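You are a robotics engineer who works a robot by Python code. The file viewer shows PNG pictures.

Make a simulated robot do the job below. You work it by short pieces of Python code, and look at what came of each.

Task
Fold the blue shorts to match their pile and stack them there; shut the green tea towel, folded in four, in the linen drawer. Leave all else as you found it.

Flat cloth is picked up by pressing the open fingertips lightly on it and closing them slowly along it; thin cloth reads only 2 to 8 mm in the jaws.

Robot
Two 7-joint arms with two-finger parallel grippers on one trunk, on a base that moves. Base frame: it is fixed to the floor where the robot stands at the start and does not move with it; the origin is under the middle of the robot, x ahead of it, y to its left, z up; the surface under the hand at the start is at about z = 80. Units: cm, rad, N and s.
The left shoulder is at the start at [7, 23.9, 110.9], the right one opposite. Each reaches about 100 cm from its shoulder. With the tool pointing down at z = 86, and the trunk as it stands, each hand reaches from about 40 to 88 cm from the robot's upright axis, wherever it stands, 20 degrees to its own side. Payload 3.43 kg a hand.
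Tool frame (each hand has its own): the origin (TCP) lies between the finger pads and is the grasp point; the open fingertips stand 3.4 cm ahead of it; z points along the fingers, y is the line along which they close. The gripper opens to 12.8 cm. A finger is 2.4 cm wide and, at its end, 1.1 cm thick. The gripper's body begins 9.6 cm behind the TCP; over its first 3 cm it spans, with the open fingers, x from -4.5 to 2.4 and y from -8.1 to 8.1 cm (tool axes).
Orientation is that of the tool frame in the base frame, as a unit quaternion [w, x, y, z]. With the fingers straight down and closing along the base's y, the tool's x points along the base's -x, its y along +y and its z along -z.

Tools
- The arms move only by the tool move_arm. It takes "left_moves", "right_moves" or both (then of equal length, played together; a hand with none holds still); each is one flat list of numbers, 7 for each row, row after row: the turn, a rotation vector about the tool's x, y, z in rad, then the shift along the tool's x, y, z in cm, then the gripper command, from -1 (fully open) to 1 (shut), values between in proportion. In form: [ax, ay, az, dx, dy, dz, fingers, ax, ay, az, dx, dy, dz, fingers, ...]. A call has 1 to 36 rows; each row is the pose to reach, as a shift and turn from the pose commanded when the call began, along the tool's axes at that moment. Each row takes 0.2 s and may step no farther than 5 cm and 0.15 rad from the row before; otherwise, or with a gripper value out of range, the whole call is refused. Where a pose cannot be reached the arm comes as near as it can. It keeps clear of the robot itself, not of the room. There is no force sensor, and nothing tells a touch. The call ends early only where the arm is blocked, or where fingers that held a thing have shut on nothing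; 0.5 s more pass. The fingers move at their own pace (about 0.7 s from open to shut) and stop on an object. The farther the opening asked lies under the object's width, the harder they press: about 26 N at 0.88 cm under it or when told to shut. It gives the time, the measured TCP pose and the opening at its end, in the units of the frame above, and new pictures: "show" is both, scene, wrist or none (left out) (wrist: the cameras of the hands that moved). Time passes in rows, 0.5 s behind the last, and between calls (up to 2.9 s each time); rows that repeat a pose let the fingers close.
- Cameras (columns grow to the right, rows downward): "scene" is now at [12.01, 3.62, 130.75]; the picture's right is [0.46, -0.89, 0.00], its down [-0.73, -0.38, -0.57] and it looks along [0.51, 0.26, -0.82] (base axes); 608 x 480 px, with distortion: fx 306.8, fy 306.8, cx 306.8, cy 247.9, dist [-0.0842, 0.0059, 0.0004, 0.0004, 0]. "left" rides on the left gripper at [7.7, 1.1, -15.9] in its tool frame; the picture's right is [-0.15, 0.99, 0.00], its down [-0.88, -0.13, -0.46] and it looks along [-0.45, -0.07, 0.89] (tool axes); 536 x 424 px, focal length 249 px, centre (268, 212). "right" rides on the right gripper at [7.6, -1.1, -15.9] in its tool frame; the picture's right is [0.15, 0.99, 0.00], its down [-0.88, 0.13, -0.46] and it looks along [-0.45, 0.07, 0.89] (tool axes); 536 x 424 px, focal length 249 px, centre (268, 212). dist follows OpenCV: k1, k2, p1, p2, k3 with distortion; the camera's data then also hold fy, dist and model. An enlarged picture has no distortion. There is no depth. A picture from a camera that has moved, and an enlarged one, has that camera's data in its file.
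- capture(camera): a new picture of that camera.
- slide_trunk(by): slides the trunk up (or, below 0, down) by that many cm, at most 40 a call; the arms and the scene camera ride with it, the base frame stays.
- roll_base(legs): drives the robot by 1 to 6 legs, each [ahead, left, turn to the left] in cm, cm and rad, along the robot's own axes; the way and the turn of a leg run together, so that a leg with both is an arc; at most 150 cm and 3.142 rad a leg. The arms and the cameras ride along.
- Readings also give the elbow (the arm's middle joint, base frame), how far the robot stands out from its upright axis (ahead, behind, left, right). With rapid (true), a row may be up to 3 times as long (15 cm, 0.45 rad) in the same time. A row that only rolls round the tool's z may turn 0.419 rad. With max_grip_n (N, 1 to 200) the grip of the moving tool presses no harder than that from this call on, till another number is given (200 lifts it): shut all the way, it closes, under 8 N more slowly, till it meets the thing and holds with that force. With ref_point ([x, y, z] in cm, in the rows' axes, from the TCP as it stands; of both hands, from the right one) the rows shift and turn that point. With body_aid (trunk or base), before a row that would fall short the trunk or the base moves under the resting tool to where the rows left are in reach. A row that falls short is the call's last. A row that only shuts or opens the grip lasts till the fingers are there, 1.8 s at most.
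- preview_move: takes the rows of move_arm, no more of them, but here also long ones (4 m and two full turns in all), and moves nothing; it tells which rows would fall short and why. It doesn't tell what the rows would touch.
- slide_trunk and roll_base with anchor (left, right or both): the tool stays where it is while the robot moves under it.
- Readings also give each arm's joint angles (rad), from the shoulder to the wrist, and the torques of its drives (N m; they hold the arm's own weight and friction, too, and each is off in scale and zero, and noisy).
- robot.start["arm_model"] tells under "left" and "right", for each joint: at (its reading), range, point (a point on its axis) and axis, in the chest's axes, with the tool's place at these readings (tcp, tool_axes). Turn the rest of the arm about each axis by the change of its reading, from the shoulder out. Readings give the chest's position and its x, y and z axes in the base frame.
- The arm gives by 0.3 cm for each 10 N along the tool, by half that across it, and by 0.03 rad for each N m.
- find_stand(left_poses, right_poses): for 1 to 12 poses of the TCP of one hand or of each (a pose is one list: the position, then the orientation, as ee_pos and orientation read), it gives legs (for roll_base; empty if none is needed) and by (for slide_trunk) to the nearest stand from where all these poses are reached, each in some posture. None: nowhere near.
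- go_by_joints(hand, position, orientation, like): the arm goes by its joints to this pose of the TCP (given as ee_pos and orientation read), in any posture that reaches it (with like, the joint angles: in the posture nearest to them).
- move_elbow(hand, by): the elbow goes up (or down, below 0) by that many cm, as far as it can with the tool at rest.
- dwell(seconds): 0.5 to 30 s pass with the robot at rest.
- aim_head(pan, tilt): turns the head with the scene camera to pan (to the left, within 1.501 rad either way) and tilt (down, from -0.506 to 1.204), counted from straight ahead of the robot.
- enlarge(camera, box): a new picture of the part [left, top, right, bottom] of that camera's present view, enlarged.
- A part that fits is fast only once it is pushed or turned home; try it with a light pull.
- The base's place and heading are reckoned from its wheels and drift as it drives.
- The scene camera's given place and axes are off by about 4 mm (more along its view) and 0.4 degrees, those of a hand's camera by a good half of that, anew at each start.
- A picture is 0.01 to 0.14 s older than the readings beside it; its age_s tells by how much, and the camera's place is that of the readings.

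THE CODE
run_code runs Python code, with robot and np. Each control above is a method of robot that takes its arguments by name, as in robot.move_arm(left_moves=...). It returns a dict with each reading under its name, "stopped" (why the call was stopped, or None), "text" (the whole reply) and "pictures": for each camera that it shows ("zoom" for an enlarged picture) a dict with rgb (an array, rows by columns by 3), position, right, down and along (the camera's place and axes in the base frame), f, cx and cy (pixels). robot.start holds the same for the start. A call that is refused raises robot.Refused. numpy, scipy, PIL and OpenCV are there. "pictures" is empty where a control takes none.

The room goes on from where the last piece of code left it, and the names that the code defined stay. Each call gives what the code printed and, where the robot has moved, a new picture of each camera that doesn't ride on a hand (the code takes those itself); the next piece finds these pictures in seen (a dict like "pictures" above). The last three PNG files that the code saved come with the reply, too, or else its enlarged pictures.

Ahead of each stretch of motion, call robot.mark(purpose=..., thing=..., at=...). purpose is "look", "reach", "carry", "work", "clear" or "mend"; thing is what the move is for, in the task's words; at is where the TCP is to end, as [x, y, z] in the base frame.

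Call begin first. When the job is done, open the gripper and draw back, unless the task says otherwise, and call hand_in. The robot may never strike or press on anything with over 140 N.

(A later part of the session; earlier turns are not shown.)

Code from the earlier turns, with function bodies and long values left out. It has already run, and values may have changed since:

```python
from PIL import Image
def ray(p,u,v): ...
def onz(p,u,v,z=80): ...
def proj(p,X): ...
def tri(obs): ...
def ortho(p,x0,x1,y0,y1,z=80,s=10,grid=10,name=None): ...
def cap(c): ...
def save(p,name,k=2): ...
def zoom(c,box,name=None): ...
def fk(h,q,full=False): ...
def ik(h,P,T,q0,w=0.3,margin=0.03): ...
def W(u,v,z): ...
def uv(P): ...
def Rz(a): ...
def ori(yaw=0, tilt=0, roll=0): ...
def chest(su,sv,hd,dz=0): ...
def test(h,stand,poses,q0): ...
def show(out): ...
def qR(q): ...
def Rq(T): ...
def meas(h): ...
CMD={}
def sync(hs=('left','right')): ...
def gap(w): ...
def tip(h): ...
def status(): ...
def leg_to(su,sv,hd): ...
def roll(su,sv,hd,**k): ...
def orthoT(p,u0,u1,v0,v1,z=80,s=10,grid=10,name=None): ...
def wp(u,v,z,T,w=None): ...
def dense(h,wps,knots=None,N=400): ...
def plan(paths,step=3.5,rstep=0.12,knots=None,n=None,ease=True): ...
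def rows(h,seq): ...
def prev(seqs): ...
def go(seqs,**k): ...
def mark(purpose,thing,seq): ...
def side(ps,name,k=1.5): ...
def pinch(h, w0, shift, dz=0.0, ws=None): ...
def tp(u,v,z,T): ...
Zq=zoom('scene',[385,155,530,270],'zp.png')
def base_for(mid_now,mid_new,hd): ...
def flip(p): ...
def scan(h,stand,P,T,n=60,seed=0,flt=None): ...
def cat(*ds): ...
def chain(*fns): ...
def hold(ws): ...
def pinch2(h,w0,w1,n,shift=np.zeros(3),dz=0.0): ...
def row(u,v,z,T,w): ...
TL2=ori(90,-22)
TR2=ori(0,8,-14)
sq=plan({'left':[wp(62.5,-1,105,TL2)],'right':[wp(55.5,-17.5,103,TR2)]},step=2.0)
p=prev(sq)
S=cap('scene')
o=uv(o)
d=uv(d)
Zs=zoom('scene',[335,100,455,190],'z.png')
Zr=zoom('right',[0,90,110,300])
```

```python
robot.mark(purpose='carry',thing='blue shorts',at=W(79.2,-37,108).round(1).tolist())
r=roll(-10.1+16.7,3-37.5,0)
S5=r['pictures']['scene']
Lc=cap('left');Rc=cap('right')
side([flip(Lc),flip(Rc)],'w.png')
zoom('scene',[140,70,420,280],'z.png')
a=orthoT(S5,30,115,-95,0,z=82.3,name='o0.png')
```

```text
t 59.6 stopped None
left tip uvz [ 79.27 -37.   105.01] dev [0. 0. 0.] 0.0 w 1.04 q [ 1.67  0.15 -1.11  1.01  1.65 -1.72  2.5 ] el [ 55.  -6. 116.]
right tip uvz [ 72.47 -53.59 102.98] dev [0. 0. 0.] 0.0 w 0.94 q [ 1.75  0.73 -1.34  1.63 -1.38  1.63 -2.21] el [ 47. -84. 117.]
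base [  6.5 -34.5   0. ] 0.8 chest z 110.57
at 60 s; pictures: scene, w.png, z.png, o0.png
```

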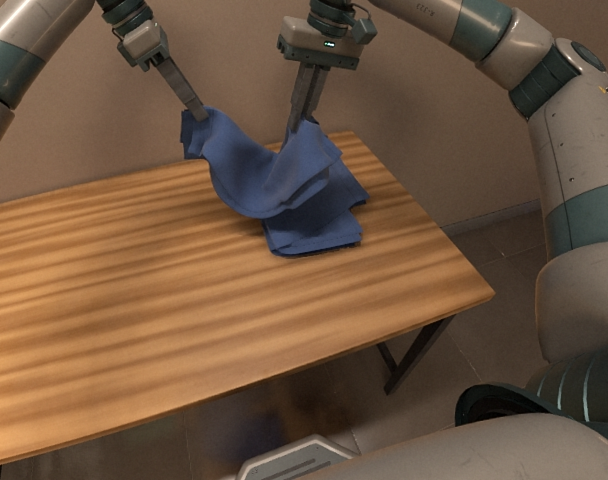

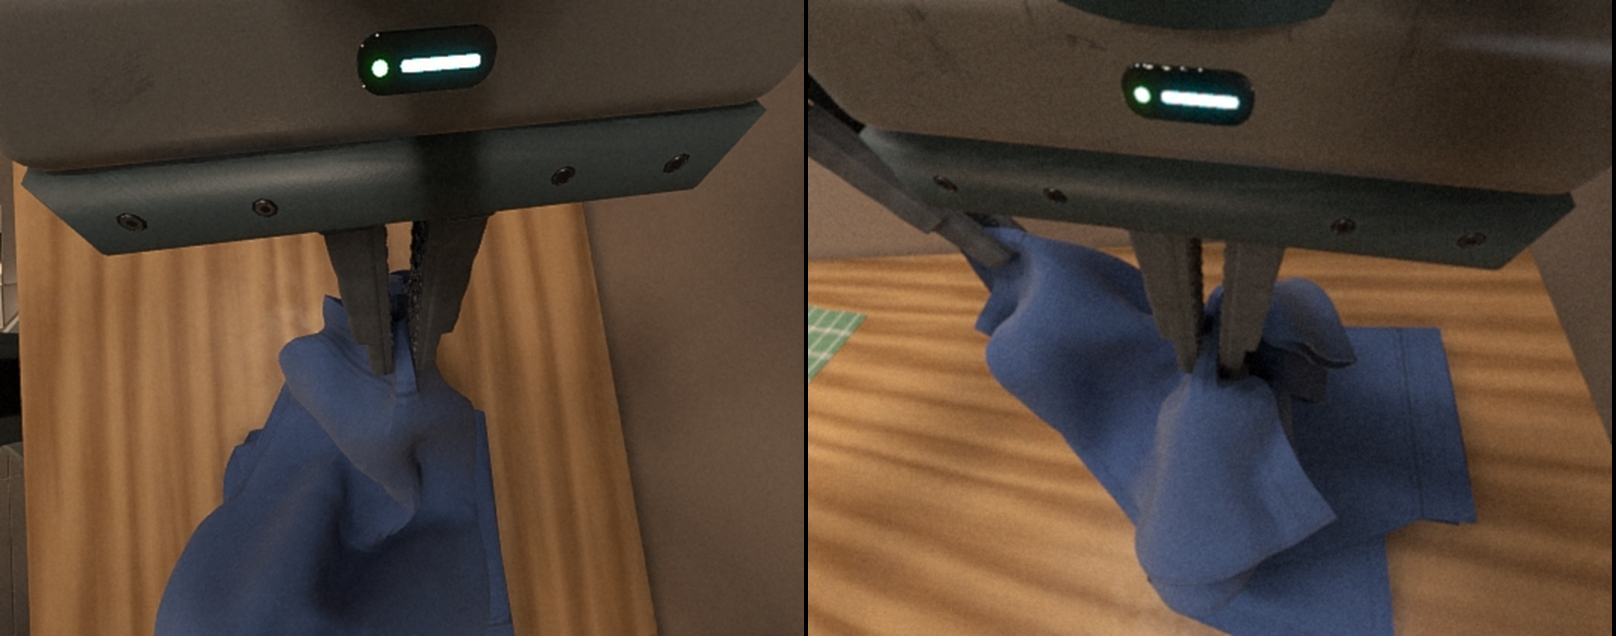

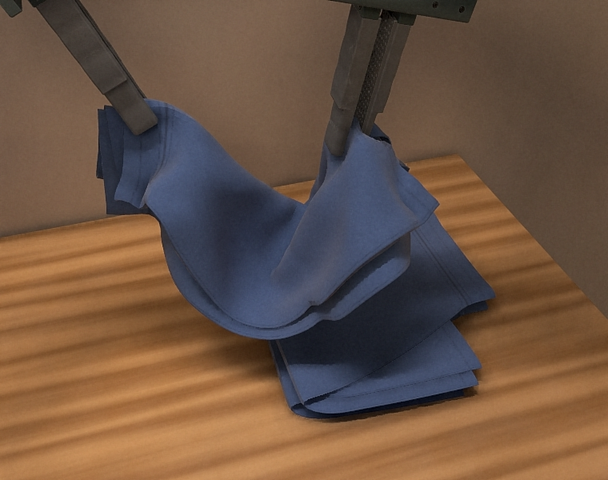

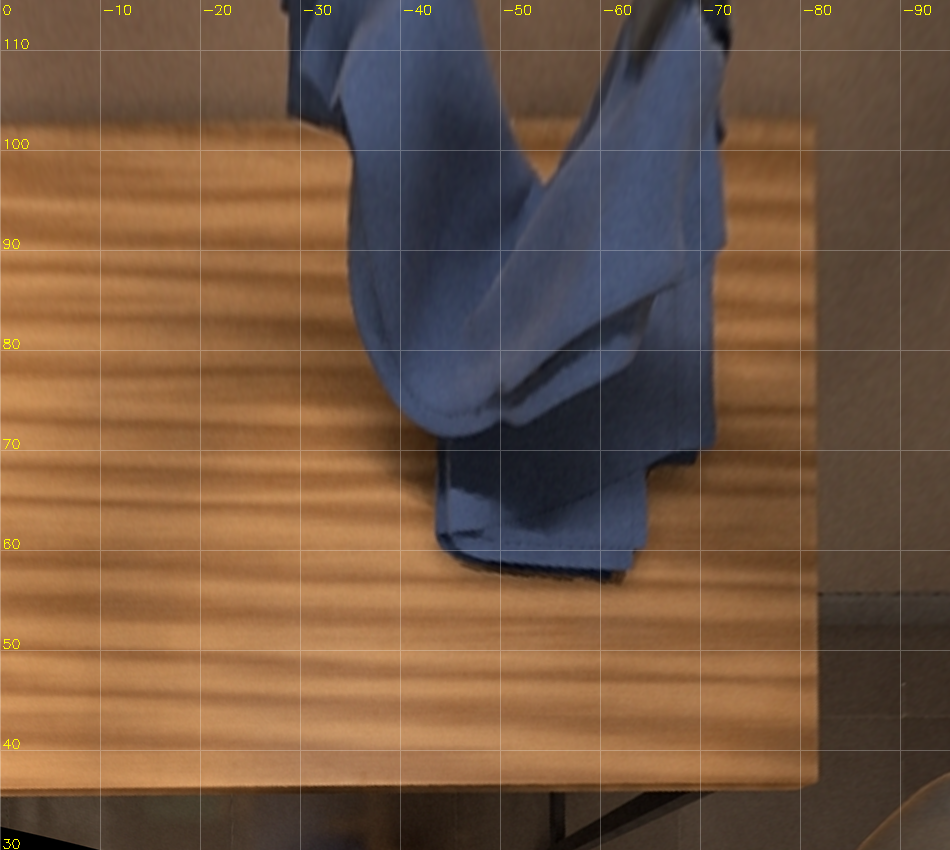

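```python
sq=plan({'left':[wp(79.2,-39.5,98,TL2),wp(79.2,-38.5,96,TL2)],'right':[wp(72.2,-57,95.5,TR2),wp(72.2,-62,88.5,ori(0,8,-8))]},step=2.0)
p=prev(sq)
if 'every row' in p['text']:
    mark('carry','blue shorts',sq['right'])
    r=go(sq,show='wrist')
    side([flip(r['pictures']['left']),flip(r['pictures']['right'])],'w.png')
    zoom('scene',[180,110,420,290],'z.png')
```

```text
10 rows; every row is in reach
t 66.2 stopped None
left tip uvz [ 79.15 -38.56  96.04] dev [-0.05 -0.05  0.04] 0.002 w 1.04 q [ 1.53  0.16 -1.14  1.11  1.57 -1.62  2.5 ] el [ 56.  -6. 110.]
right tip uvz [ 72.26 -62.01  88.56] dev [ 0.06 -0.02  0.06] 0.002 w 0.94 q [ 1.57  0.88 -1.44  1.74 -1.57  1.5  -2.29] el [ 44. -89. 111.]
base [  6.5 -34.5   0. ] 0.8 chest z 110.59
at 66 s; pictures: scene, w.png, z.png
```

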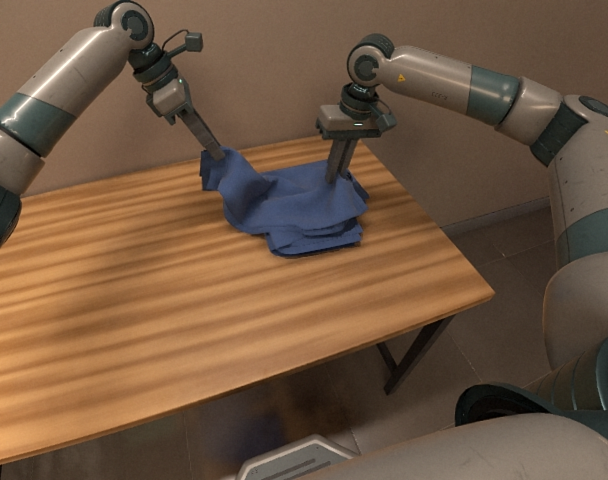

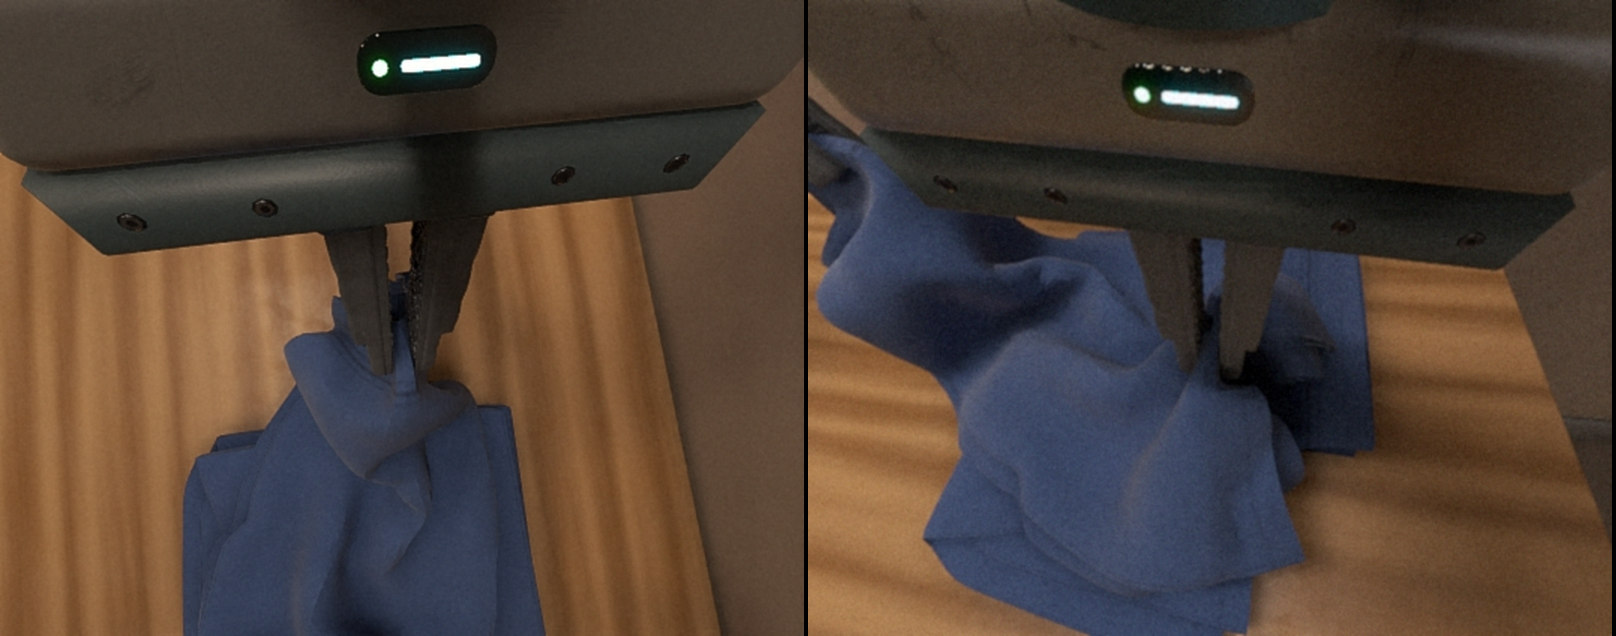

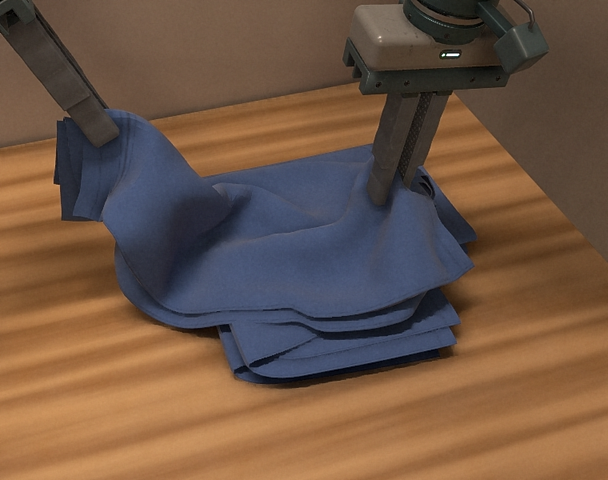

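```python
Zs=zoom('scene',[240,150,380,265]);Image.fromarray(Zs['rgb']).resize((1216,960),Image.LANCZOS).save('z.png')
Zr=zoom('right',[150,0,470,290]);Image.fromarray(flip(Zr)['rgb']).resize((1072,848),Image.LANCZOS).save('z2.png')
a=orthoT(cap('left'),54,94,-74,-34,z=83,s=15,grid=2);b=orthoT(cap('right'),54,94,-74,-34,z=83,s=15,grid=2)
Image.fromarray(np.hstack([a,b])).save('o0.png')
```

```text
at 66 s; pictures: z.png, z2.png, o0.png
```

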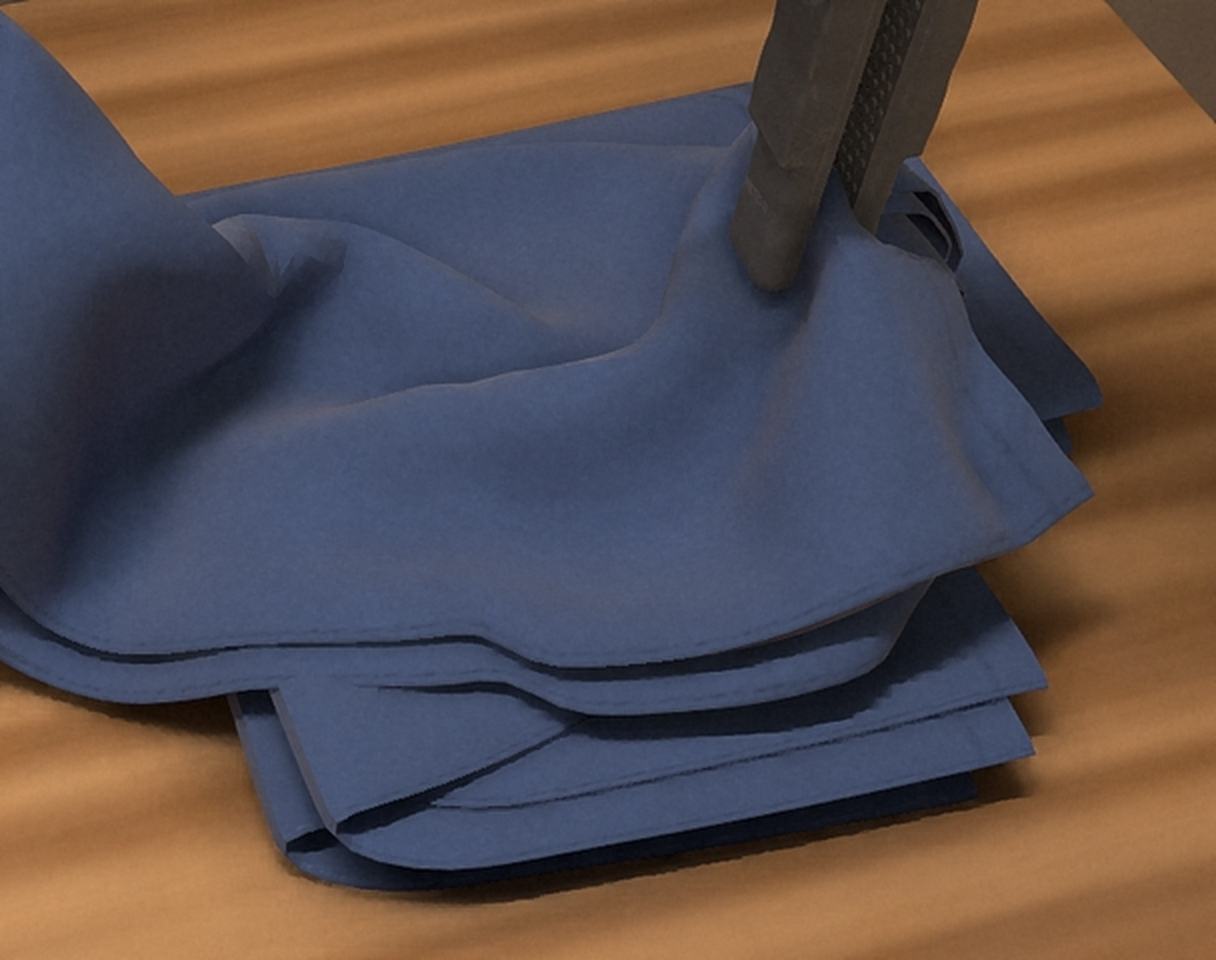

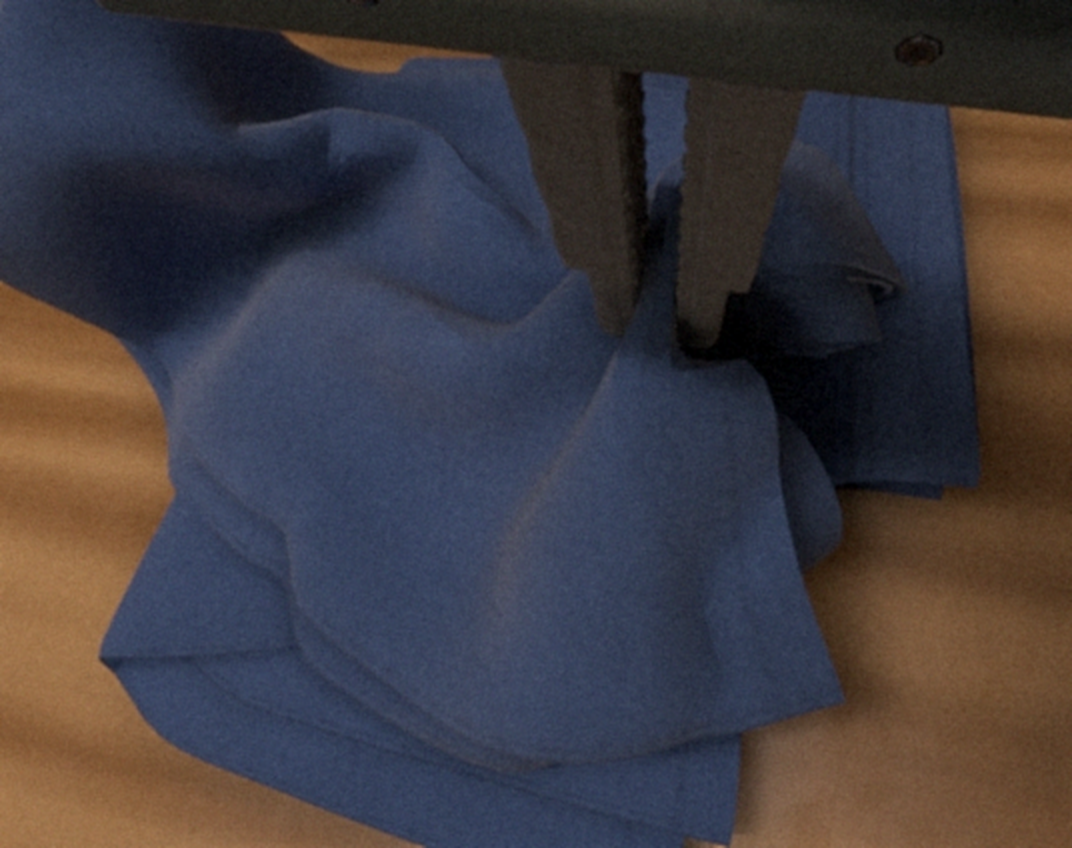

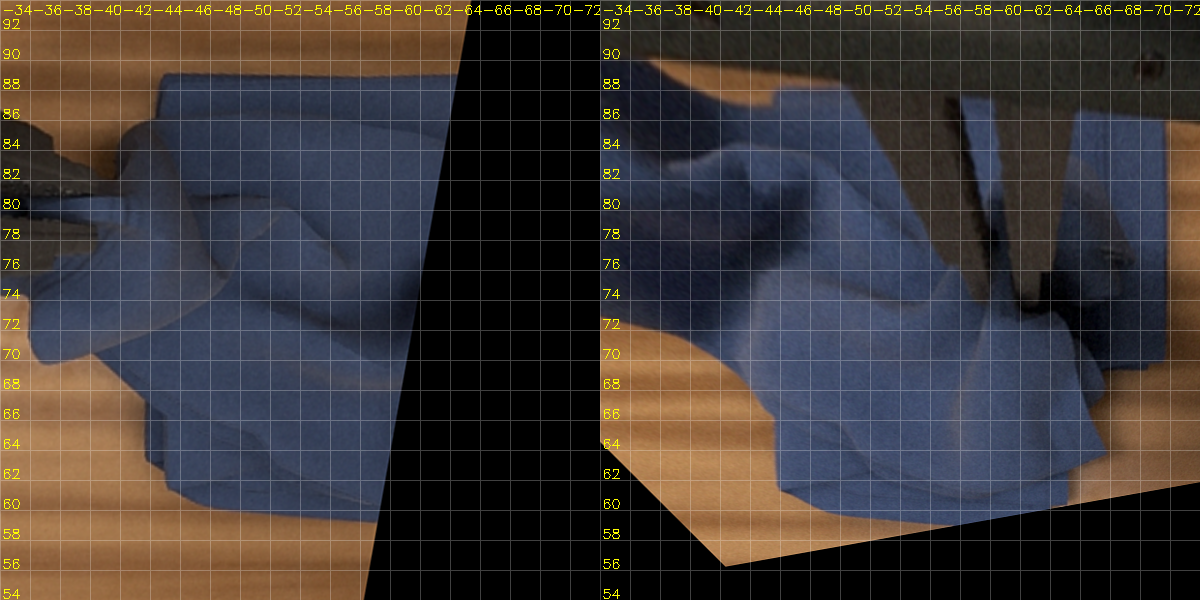

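```python
TR3=ori(0,8,0)
a,b,c=chain(lambda:plan({'left':[wp(79.5,-33.5,88,ori(90,-28))],'right':[wp(71.5,-66.5,84.3,TR3)]},step=2.0),
 lambda:{'left':[CMD['left']+(1.,)],'right':[row(71.5,-67.3,84.3,TR3,4.5)]},
 lambda:plan({'left':[wp(79.5,-33.5,88,ori(90,-28))],'right':[wp(71,-68,89,TR3,5),wp(67,-67,98,ori(0,14),5)]},step=3.2))
sq=cat(a,b,c);p=prev(sq)
if 'every row' in p['text']:
    mark('carry','blue shorts',a['right'])
    r=go(sq,show='wrist')
    side([flip(r['pictures']['left']),flip(r['pictures']['right'])],'w.png')
    Zs=zoom('scene',[180,130,400,280]);Image.fromarray(Zs['rgb']).resize((1216,960),Image.LANCZOS).save('z.png')
```

```text
15 rows; every row is in reach
t 69.7 stopped None
left tip uvz [ 79.51 -33.58  88.04] dev [ 0.   -0.09  0.05] 0.004 w 1.04 q [ 1.37  0.31 -1.13  1.22  1.58 -1.49  2.41] el [ 54.   1. 104.]
right tip uvz [ 67.05 -67.01  98.01] dev [ 0.04 -0.01  0.01] 0.002 w 5.04 q [ 1.74  1.   -1.41  1.95 -1.58  1.68 -2.19] el [ 40. -92. 116.]
base [  6.5 -34.5   0. ] 0.8 chest z 110.54
at 70 s; pictures: scene, w.png, z.png
```

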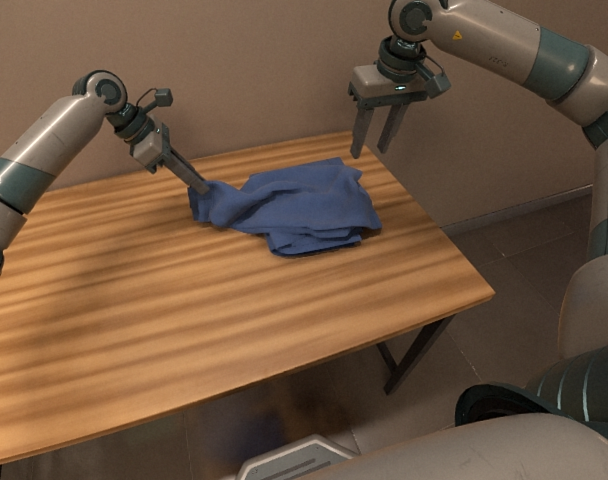

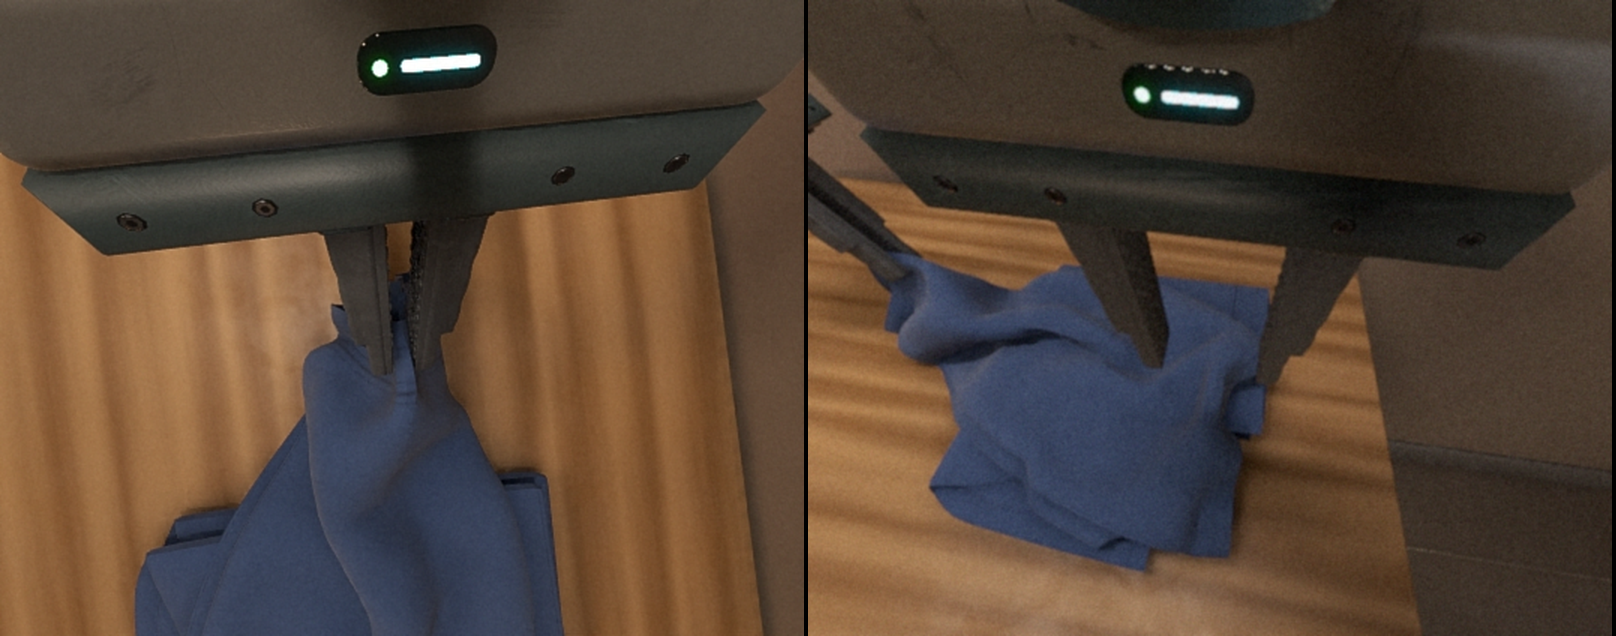

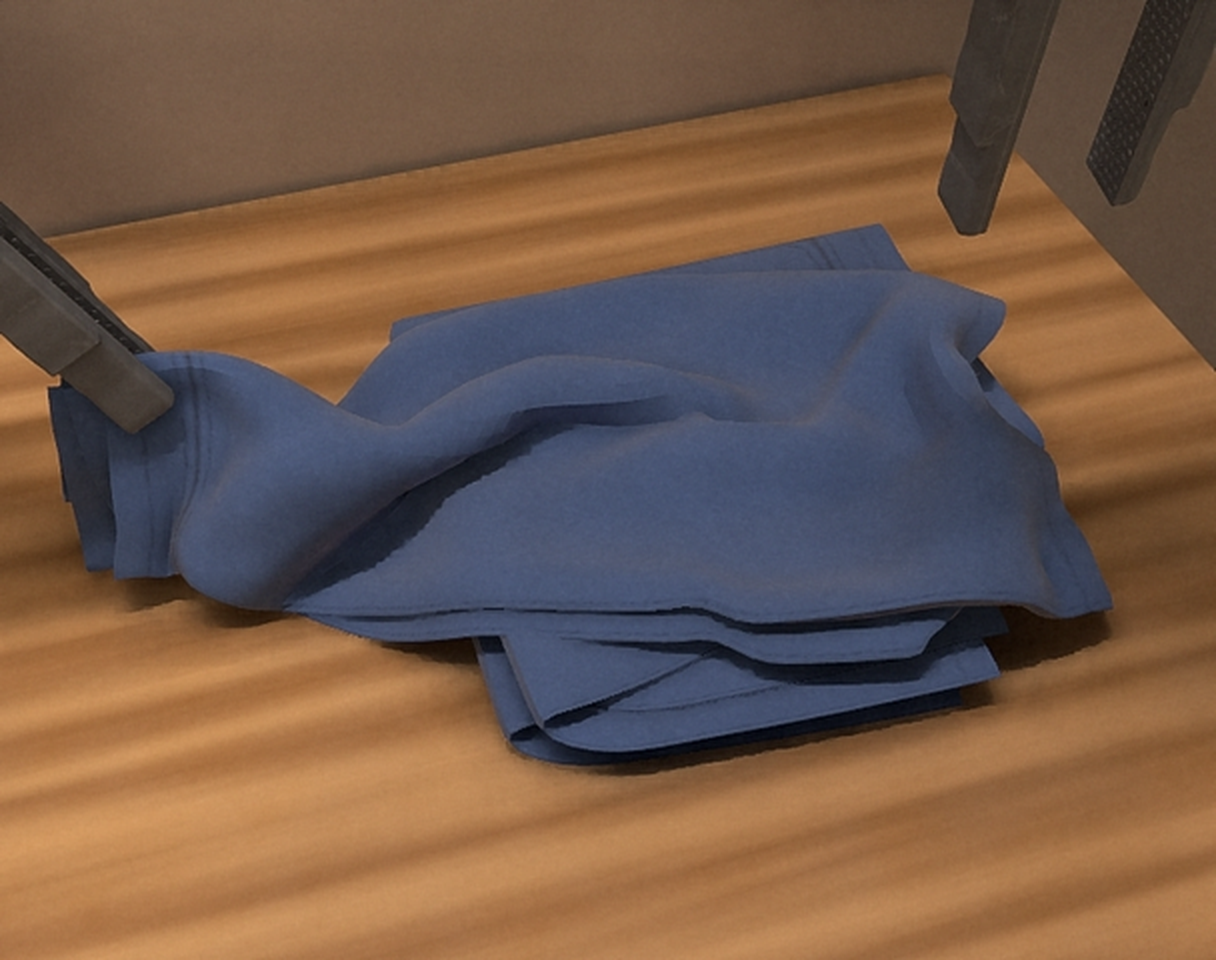

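```python
sq=plan({'left':[wp(80,-19.5,87,ori(90,-30))]},step=1.8)
p=prev(sq)
if 'every row' in p['text']:
    mark('work','blue shorts',sq['left'])
    r=go(sq,show='wrist')
    side([flip(r['pictures']['left']),flip(cap('right'))],'w.png')
    Zs=zoom('scene',[130,130,390,290]);Image.fromarray(Zs['rgb']).resize((1216,960),Image.LANCZOS).save('z.png')
    a=orthoT(Zs,52,96,-76,-12,z=82.5,s=16,grid=2,name='o0.png')
```

```text
10 rows; every row is in reach
t 72.2 stopped None
left tip uvz [ 79.98 -19.54  87.03] dev [-0.03 -0.03  0.03] 0.005 w 1.04 q [ 1.32  0.54 -1.07  1.23  1.67 -1.53  2.2 ] el [ 50.   9. 103.]
right tip uvz [ 67.02 -66.97  98.03] dev [0.01 0.02 0.03] 0.002 w 5.04 q [ 1.74  1.   -1.41  1.95 -1.58  1.68 -2.19] el [ 39. -92. 116.]
base [  6.5 -34.5   0. ] 0.8 chest z 110.58
at 72 s; pictures: scene, w.png, z.png, o0.png
```

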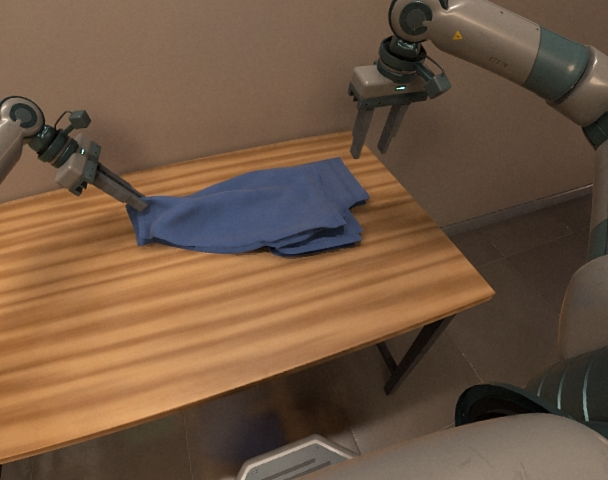

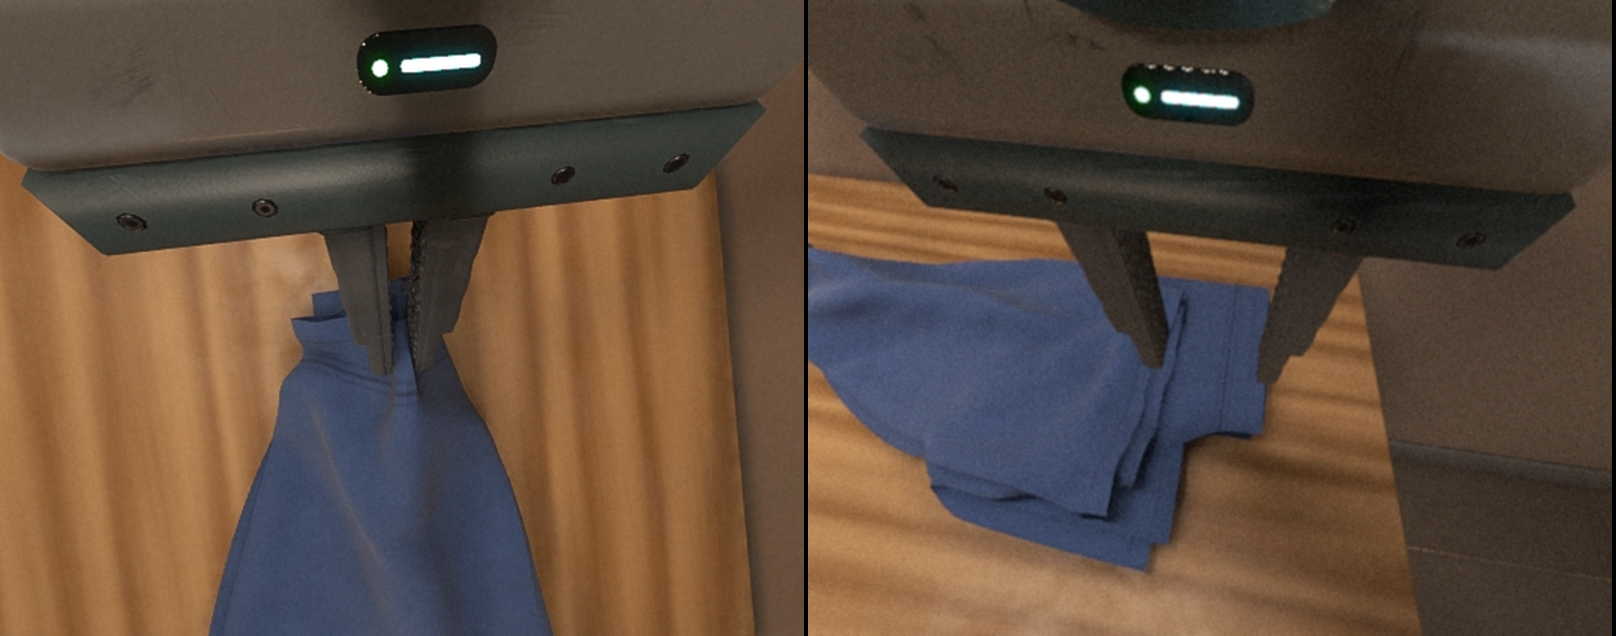

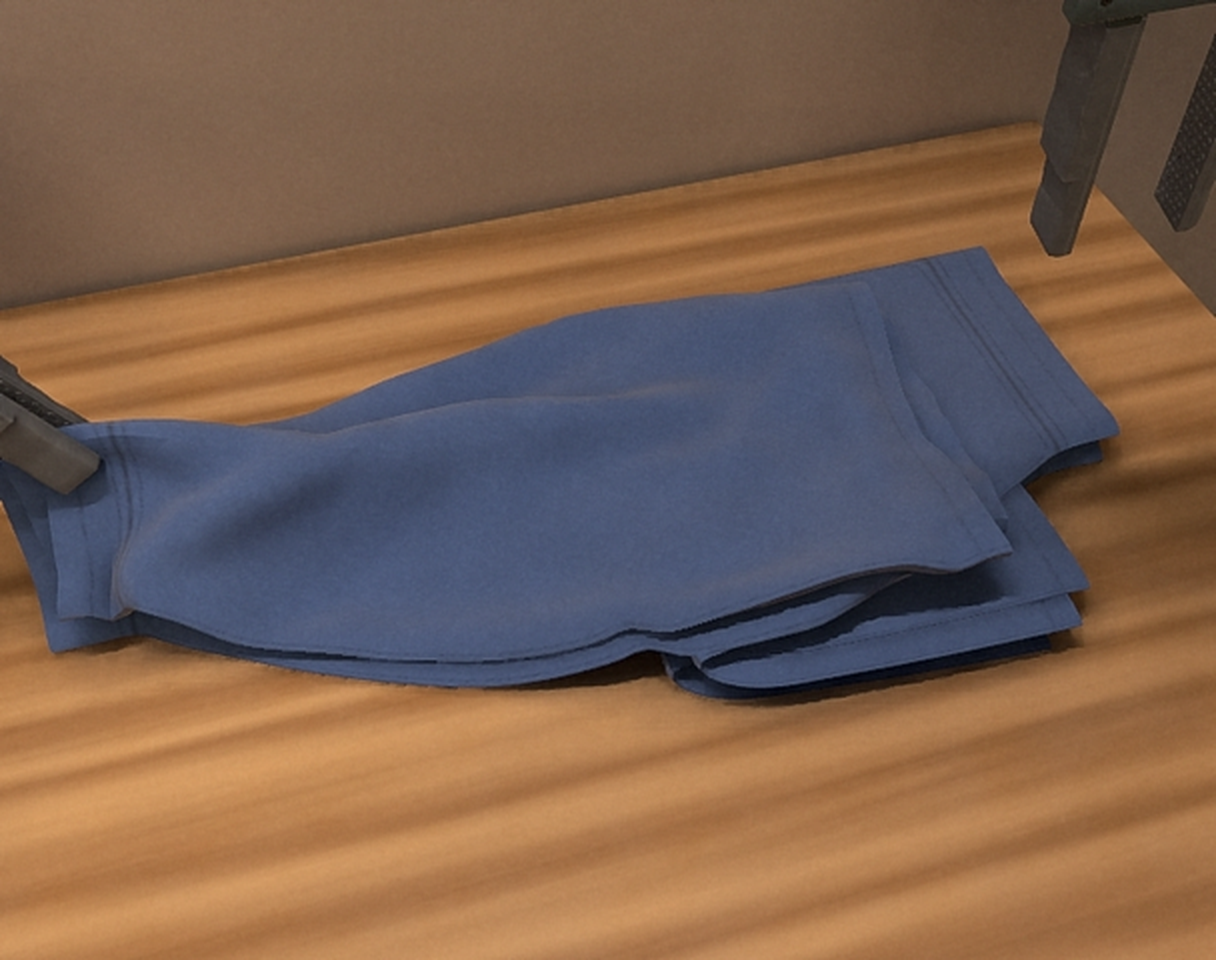

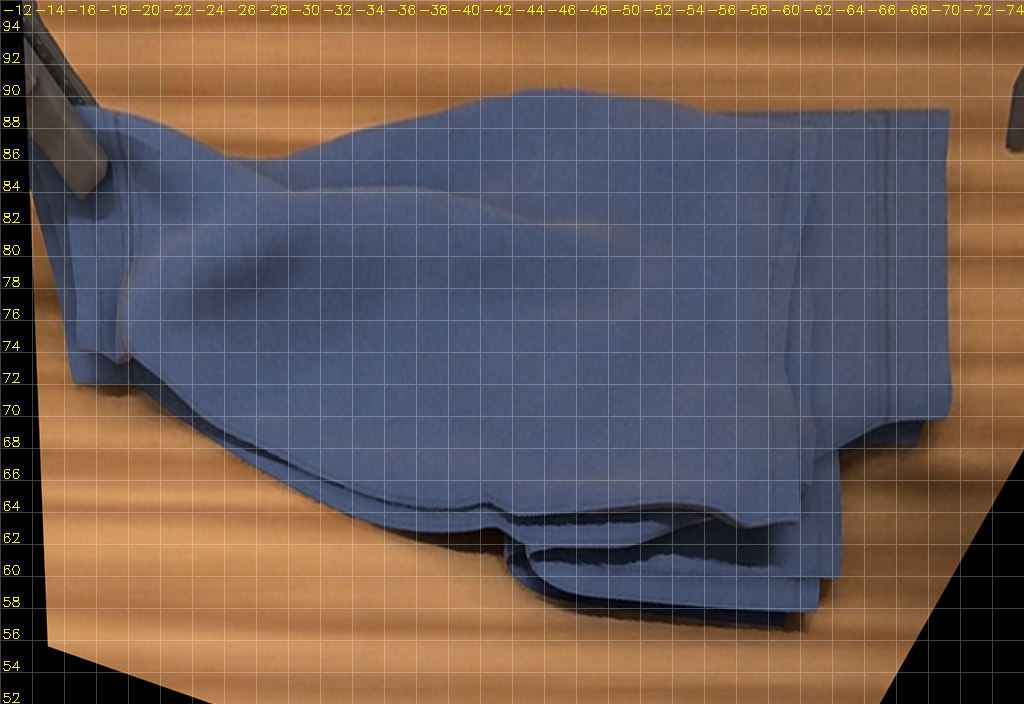

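```python
Zr=zoom('right',[270,35,470,245]);Image.fromarray(flip(Zr)['rgb']).resize((1072,848),Image.LANCZOS).save('z2.png')
Zs=zoom('scene',[275,195,375,265]);Image.fromarray(Zs['rgb']).resize((1216,960),Image.LANCZOS).save('z.png')
a=orthoT(Zr,54,92,-74,-36,z=83.3,s=22,grid=2,name='o0.png')
```

```text
at 72 s; pictures: z2.png, z.png, o0.png
```

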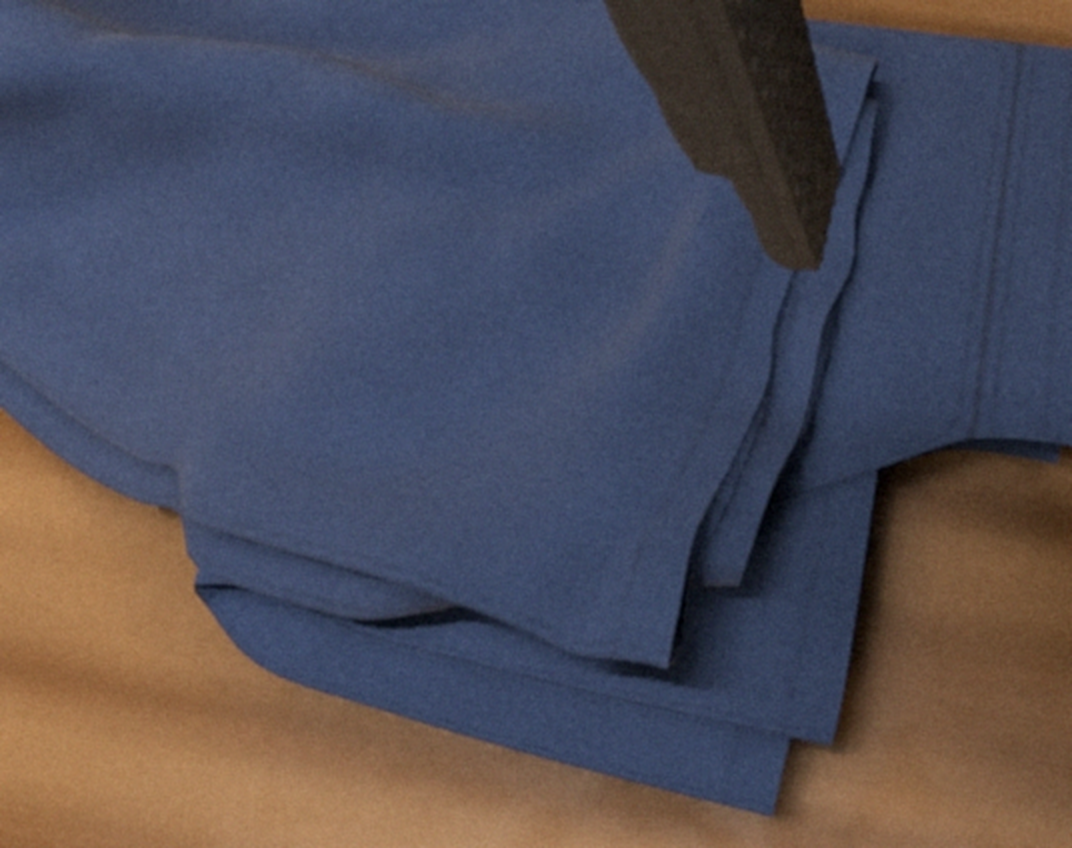

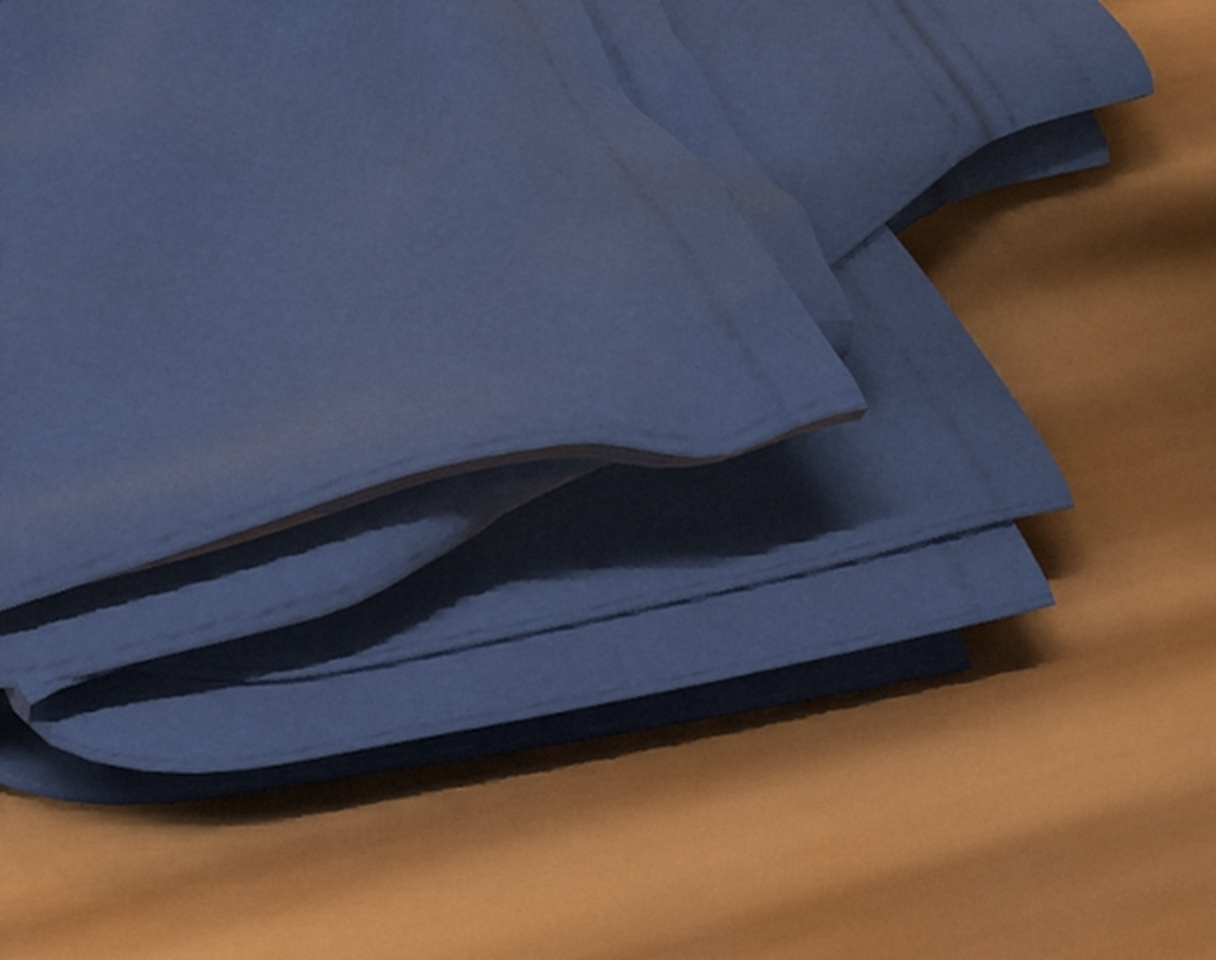

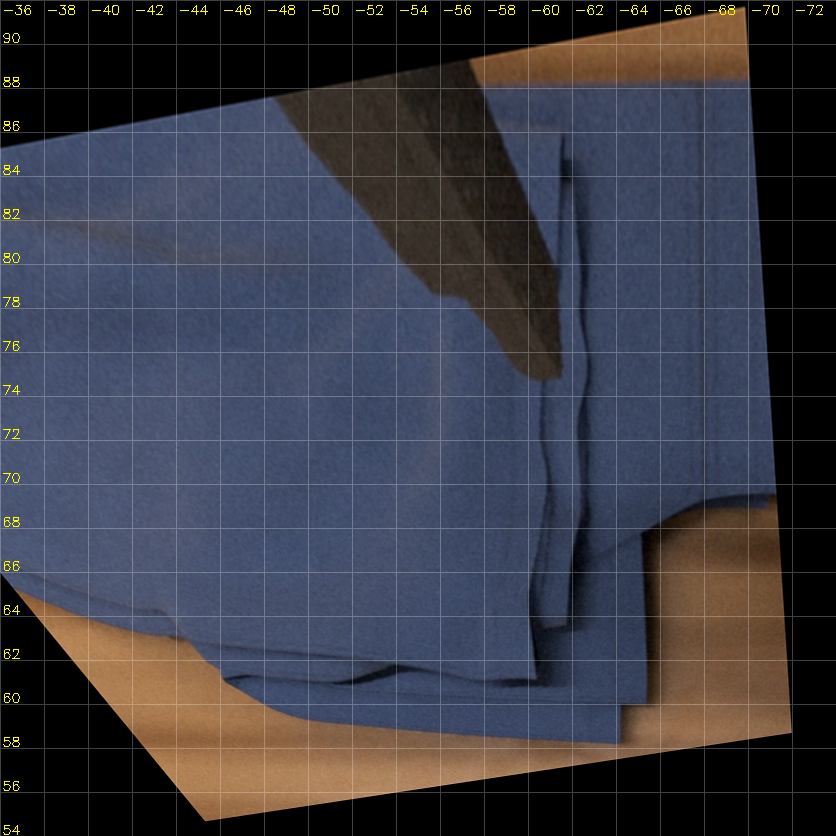

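```python
for nm,a,b in [('loop top',(742,586),(851,322)),('loop side',(742,586),(850,342)),('top leg corner',(669,667),(865,412)),('pile hem',(833,743),(1073,507))]:
    X,e=tri([(Zr,(1072-a[0])/2,(848-a[1])/2),(Zs,b[0]/2,b[1]/2)]);print(nm,uv(X).round(2),e)
def fin(u,v,z,T,w,sgn=-1):
    # waypoint by the inner edge of one fingertip (sgn=-1: the -y finger)
    p=uv(W(u,v,z)-sgn*(w/2)*T[:,1]);return wp(p[0],p[1],p[2],T,w)
TH=ori(0,0,-66)
print(TH[:,2],TH[:,1])
sq=plan({'right':[fin(65.5,-68.5,89,ori(0,5,-45),6),fin(65.3,-65.5,84.6,TH,6)]},step=3.2,rstep=0.13)
p=prev(sq)
```

```text
loop top [ 63.58 -61.8   84.29] [0.28, 0.28]
loop side [ 63.63 -61.77  83.81] [0.18, 0.18]
top leg corner [ 60.96 -60.69  84.9 ] [0.11, 0.11]
pile hem [ 60.47 -65.1   81.45] [0.13, 0.13]
[-0.20550301  0.89013135 -0.40673664] [-0.09149584  0.39631201  0.91354546]
11 rows; every row is in reach
at 72 s; pictures: scene
```

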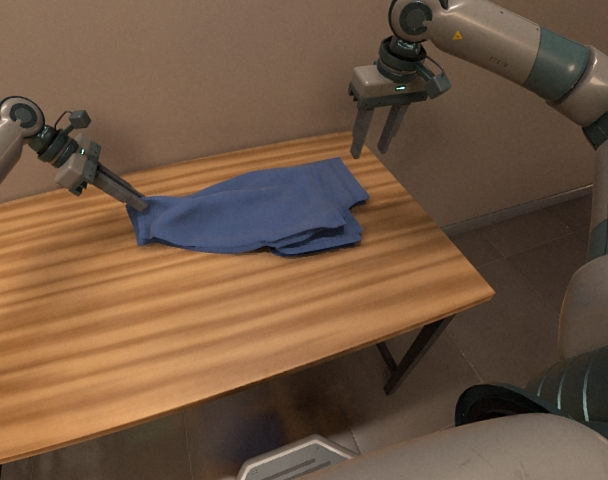

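```python
mark('mend','blue shorts',sq['right'])
r=go(sq,show='wrist')
Rc=r['pictures']['right']
save(flip(Rc),'w.png')
Zr2=zoom('right',[180,110,360,250]);Image.fromarray(flip(Zr2)['rgb']).resize((1072,848),Image.LANCZOS).save('z2.png')
Zs=zoom('scene',[290,180,400,265]);Image.fromarray(Zs['rgb']).resize((1216,960),Image.LANCZOS).save('z.png')
```

```text
t 75.0 stopped None
left tip uvz [ 79.94 -19.58  87.03] dev [-0.06 -0.07  0.03] 0.004 w 1.04 q [ 1.32  0.54 -1.07  1.23  1.67 -1.53  2.2 ] el [ 50.   9. 103.]
right tip uvz [ 65.35 -64.33  87.38] dev [ 0.05 -0.05  0.03] 0.005 w 5.94 q [ 0.89  1.12 -0.9   1.5  -0.72  1.31 -3.01] el [ 32. -95.  99.]
base [  6.5 -34.5   0. ] 0.8 chest z 110.55
at 75 s; pictures: scene, w.png, z2.png, z.png
```

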